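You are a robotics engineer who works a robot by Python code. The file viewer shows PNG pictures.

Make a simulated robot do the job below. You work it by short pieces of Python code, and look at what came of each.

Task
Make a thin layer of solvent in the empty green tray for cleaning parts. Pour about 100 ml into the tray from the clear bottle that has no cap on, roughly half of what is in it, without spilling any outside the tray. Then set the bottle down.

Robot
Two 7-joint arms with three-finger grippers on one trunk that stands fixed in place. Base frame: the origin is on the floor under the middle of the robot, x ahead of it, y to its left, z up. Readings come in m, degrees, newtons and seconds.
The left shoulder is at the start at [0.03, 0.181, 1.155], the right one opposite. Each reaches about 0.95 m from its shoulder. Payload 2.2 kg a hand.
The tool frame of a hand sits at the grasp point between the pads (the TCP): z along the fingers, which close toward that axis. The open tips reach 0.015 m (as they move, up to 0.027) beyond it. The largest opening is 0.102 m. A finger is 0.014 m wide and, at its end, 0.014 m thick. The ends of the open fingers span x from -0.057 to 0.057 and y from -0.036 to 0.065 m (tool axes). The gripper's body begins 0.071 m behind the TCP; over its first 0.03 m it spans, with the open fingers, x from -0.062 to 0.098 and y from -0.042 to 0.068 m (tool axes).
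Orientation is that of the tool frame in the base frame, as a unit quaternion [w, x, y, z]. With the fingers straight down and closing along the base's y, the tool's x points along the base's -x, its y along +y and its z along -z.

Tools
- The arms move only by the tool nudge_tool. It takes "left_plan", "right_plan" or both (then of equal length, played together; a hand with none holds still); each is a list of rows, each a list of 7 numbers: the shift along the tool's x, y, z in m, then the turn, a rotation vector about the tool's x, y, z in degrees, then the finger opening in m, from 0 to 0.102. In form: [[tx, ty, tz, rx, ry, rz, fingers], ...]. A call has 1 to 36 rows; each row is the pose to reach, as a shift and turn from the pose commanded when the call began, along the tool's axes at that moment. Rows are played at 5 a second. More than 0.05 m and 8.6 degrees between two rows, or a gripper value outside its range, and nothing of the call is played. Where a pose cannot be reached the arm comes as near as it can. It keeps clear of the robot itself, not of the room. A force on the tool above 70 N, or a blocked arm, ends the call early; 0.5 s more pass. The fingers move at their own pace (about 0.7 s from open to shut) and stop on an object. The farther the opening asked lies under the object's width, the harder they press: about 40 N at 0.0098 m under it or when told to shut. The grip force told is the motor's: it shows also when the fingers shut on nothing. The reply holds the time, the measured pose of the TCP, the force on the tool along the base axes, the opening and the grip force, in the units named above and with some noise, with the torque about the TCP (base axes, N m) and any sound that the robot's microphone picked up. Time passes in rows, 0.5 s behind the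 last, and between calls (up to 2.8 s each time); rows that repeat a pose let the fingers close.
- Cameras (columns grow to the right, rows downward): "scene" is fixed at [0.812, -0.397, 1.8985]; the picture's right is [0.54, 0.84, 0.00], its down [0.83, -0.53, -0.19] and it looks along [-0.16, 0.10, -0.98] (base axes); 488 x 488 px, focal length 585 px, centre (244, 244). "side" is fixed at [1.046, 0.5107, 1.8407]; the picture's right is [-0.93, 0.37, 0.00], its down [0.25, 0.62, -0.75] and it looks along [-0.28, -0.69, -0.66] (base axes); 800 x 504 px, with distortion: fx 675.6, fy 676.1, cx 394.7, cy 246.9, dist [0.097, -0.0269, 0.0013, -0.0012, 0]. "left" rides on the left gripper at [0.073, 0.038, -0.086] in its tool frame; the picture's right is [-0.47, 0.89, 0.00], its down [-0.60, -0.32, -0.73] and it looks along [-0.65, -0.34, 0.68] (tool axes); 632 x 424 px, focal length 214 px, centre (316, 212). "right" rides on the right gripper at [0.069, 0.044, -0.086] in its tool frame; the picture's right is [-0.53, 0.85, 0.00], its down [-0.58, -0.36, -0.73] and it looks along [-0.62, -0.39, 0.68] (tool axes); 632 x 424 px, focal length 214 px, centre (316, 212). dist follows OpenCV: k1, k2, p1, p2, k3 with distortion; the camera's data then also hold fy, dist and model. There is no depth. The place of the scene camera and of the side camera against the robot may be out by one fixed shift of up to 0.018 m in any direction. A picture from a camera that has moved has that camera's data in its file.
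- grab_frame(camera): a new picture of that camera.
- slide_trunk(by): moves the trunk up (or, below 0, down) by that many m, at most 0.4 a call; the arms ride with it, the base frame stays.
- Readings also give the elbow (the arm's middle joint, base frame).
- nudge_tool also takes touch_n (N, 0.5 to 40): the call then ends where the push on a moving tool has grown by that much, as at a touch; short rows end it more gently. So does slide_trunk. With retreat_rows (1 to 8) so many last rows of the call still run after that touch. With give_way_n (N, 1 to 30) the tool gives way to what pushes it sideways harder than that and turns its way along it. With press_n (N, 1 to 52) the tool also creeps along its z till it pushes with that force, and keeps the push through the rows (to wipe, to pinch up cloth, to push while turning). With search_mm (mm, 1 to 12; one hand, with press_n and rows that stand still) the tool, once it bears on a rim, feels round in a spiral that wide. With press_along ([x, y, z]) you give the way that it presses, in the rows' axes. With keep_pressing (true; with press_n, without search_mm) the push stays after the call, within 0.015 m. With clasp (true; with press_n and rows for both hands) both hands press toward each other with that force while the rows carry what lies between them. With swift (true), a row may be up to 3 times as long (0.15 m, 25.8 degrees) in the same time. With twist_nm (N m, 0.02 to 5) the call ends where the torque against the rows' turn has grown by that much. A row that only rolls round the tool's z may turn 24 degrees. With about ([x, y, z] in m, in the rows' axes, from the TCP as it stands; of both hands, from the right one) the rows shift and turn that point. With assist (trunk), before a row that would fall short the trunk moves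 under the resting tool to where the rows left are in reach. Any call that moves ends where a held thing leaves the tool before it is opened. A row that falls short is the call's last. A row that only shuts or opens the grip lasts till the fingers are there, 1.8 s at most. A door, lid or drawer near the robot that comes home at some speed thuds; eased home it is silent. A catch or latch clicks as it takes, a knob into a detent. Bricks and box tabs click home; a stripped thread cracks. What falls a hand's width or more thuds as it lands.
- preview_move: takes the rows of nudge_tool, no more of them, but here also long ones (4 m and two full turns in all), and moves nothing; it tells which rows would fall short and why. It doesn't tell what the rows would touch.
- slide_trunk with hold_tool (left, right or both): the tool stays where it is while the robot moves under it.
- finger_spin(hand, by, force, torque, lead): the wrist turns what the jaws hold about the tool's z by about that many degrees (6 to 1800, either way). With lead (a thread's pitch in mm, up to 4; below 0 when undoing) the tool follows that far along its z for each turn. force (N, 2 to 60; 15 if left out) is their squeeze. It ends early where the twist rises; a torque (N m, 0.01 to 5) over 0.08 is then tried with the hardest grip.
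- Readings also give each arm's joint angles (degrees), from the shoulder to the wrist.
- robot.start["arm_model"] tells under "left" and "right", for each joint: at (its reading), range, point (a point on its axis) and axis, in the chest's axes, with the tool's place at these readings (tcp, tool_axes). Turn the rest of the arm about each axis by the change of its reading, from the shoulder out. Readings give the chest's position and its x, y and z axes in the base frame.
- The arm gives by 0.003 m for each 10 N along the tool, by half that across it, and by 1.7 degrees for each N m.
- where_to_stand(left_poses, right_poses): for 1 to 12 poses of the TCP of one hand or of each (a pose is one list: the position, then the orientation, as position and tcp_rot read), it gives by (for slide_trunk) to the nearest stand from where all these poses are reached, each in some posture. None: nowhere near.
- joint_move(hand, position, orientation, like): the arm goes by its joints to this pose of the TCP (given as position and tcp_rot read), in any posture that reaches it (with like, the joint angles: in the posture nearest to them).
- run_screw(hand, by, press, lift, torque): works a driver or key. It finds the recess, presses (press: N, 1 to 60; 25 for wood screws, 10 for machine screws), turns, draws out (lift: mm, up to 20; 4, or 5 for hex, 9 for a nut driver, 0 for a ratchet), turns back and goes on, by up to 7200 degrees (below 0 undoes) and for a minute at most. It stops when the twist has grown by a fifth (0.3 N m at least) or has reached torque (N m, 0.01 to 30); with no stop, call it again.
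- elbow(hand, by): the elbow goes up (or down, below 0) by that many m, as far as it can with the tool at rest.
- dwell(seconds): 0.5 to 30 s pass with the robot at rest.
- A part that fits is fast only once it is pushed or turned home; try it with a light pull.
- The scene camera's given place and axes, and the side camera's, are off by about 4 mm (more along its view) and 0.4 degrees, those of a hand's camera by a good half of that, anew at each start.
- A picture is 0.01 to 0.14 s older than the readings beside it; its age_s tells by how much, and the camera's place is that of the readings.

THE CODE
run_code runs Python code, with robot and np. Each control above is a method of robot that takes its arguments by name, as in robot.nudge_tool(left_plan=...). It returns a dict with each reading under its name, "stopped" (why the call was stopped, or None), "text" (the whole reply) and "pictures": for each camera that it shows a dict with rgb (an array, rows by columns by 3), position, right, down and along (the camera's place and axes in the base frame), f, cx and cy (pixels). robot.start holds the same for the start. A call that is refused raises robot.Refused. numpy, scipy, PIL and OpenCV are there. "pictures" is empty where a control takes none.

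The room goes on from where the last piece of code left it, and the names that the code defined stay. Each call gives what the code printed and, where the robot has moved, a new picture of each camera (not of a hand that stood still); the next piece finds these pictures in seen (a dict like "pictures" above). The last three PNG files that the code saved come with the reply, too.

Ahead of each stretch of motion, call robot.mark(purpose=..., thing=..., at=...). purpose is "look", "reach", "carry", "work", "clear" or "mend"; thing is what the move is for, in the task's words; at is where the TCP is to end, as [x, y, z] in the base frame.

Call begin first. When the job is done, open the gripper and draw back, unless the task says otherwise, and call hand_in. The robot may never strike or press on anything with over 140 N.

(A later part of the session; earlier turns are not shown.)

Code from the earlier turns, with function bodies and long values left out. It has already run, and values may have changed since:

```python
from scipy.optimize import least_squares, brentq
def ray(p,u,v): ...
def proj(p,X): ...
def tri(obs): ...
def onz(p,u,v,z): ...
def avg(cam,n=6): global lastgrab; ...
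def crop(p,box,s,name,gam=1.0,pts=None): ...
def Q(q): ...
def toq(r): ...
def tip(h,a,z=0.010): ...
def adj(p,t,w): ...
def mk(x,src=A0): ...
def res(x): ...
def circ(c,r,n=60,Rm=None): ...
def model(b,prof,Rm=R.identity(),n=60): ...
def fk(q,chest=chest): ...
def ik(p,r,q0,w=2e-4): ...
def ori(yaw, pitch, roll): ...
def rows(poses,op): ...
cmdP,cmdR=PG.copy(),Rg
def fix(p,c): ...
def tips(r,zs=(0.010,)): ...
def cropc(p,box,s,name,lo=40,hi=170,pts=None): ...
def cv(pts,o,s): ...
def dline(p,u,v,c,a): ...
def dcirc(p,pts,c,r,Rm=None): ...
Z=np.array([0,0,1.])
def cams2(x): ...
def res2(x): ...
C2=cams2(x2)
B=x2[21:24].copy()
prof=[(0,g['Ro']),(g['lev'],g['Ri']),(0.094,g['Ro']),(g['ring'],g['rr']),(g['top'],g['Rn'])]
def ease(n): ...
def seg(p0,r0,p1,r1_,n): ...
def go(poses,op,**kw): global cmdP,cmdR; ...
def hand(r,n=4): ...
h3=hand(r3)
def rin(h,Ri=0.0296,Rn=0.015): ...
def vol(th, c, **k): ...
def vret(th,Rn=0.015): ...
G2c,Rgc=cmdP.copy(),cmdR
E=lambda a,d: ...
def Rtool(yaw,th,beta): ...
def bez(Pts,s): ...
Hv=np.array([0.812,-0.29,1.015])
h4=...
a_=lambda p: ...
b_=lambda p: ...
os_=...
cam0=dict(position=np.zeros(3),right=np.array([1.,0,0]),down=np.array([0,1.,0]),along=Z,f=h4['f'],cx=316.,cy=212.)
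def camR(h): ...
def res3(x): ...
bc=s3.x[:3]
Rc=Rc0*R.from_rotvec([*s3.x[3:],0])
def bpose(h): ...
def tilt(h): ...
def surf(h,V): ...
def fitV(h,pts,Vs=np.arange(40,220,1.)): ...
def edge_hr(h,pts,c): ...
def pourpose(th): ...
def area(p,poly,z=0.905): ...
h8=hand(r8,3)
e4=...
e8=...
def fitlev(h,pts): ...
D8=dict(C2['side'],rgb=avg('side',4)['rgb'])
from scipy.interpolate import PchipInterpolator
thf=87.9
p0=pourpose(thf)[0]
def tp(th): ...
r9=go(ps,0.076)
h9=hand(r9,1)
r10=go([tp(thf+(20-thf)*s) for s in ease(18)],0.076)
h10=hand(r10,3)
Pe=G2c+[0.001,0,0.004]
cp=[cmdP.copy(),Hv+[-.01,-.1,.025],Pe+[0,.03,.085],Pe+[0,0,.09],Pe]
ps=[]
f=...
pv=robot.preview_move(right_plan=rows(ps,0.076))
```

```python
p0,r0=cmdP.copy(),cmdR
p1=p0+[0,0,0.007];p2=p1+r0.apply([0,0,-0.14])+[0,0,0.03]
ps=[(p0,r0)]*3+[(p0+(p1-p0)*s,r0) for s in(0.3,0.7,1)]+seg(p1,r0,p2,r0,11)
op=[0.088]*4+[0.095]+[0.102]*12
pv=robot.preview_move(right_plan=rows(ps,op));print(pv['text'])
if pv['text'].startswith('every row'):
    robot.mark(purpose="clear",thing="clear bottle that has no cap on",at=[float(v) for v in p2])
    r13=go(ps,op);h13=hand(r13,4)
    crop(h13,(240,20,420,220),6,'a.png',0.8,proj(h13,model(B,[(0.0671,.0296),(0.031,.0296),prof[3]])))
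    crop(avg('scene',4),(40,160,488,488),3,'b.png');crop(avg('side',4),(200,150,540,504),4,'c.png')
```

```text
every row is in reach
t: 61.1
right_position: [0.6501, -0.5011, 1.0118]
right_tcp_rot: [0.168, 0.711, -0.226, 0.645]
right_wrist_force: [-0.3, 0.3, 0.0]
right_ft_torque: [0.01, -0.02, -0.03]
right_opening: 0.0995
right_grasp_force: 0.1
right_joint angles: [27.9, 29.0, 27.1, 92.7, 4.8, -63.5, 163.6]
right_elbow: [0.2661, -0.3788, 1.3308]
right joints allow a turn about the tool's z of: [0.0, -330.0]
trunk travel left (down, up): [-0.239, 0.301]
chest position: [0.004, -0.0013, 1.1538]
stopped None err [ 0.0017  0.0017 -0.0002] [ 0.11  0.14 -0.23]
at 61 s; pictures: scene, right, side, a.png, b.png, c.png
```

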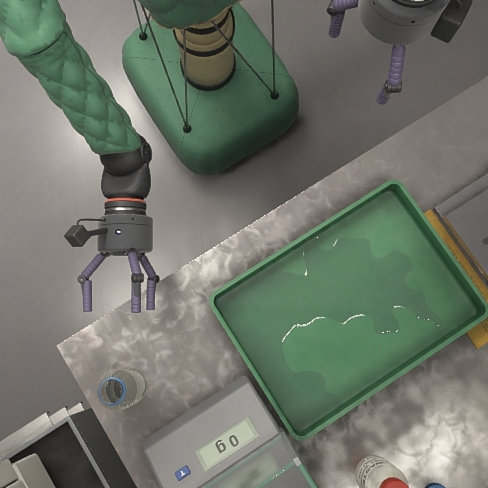

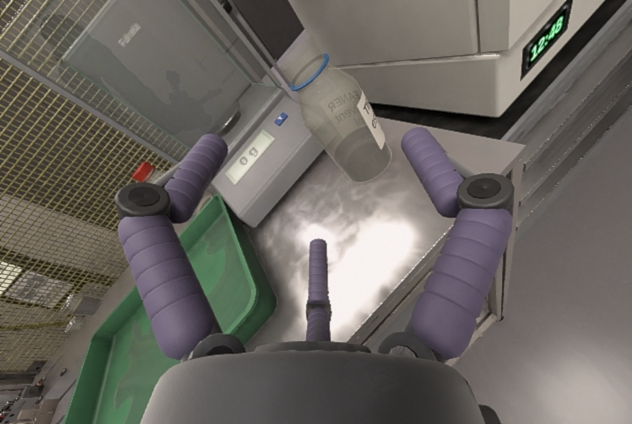

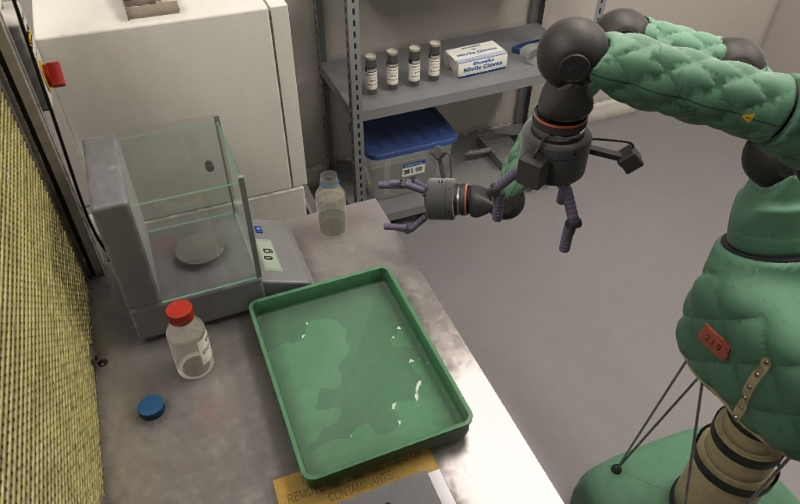

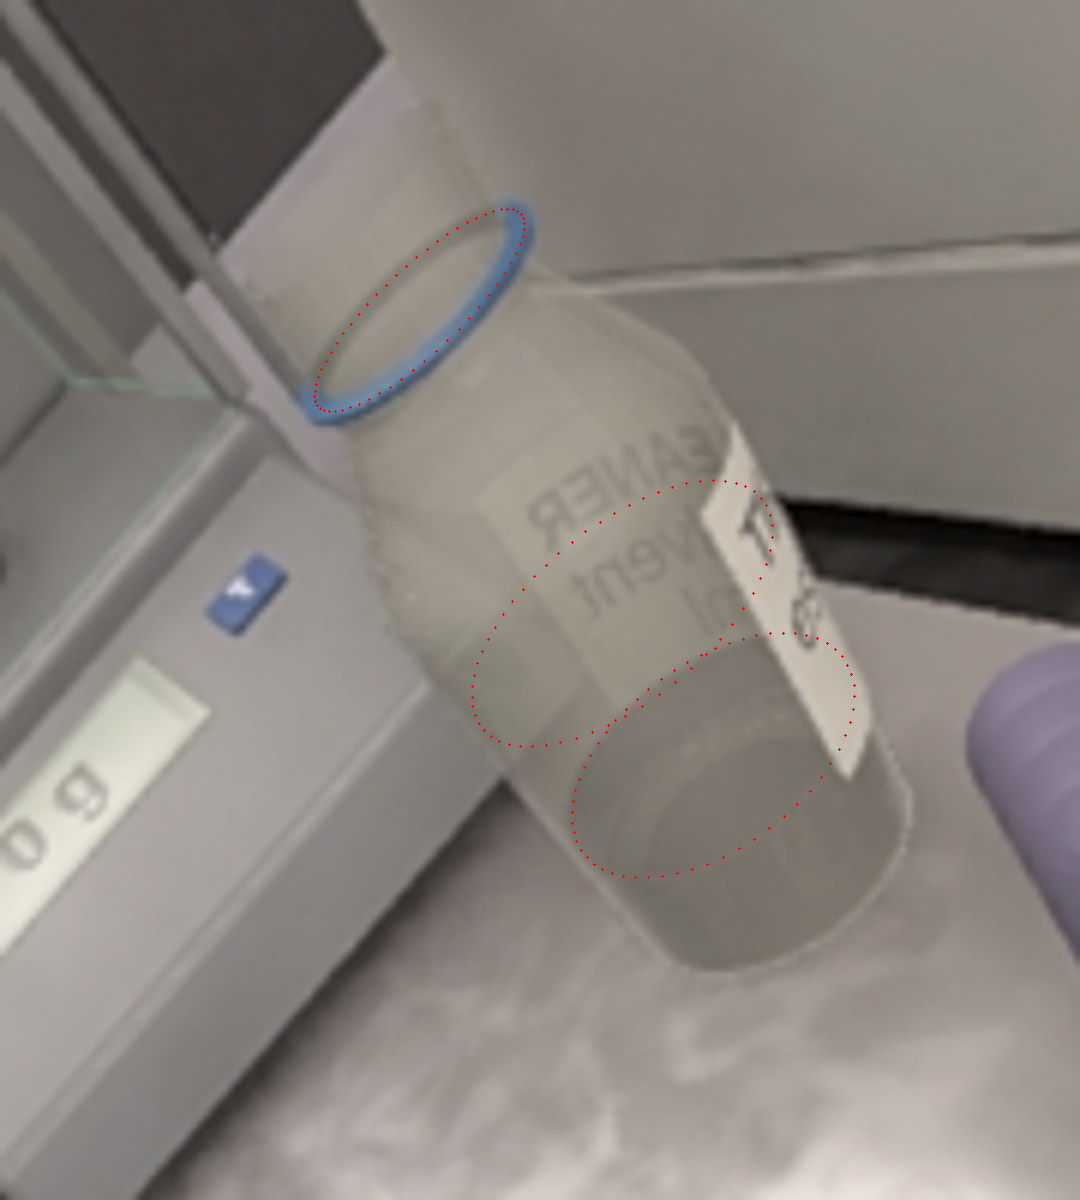

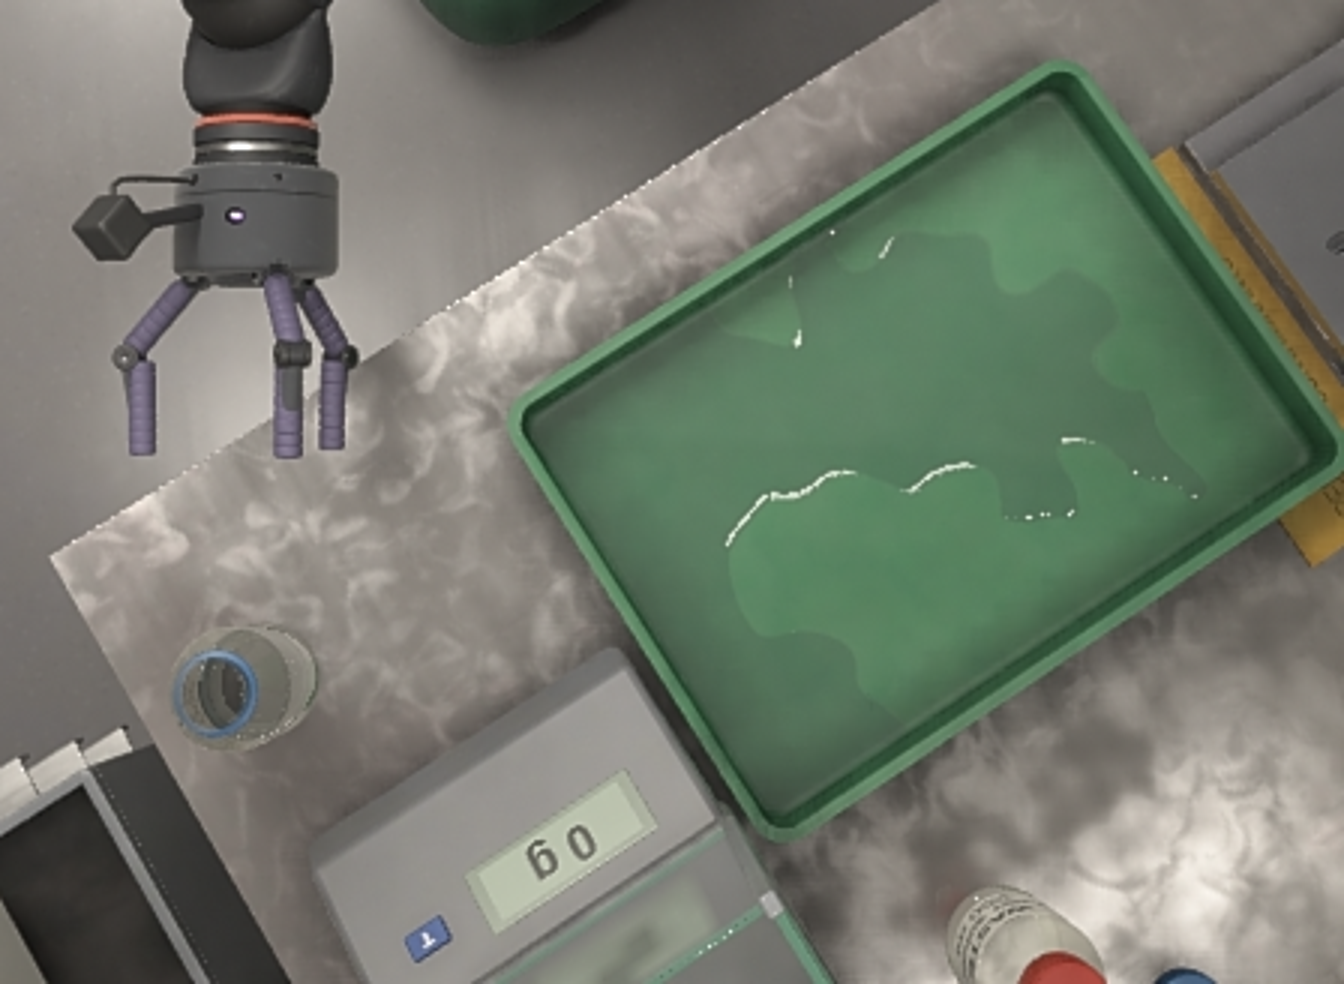

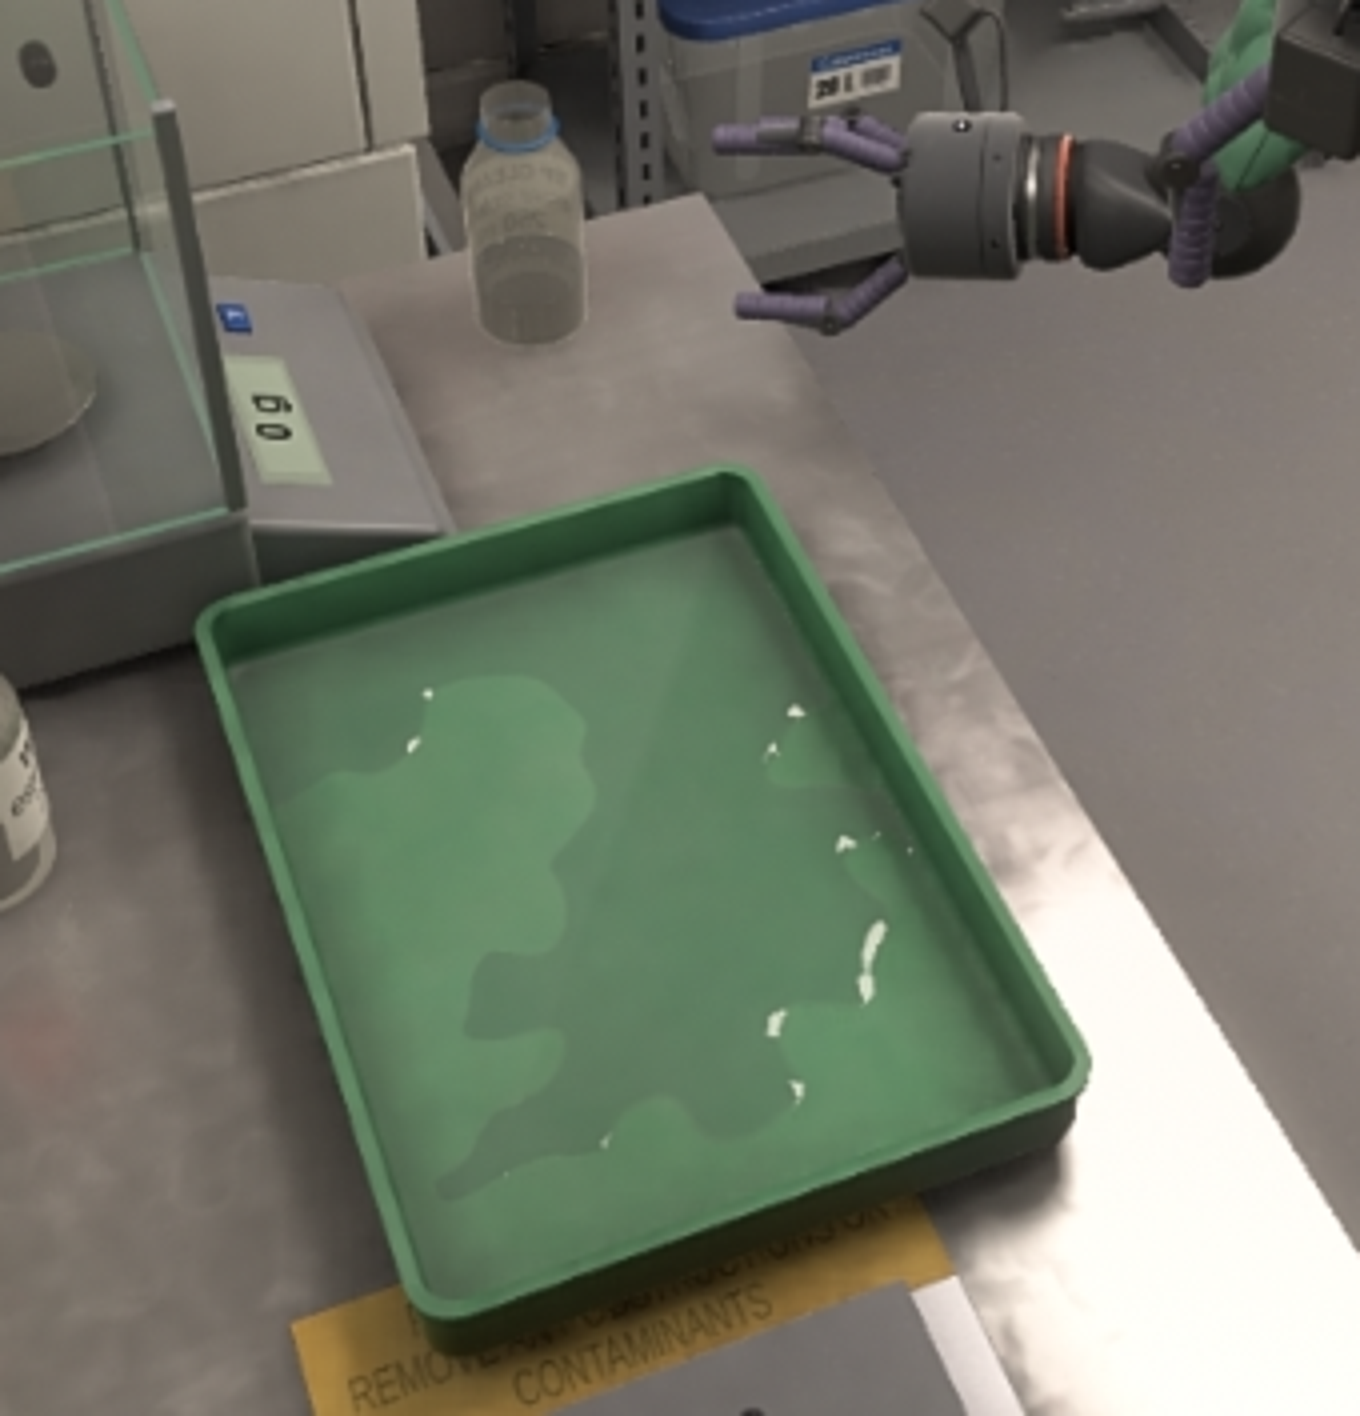

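Request:
hand_in()

```text
Handed in.
```

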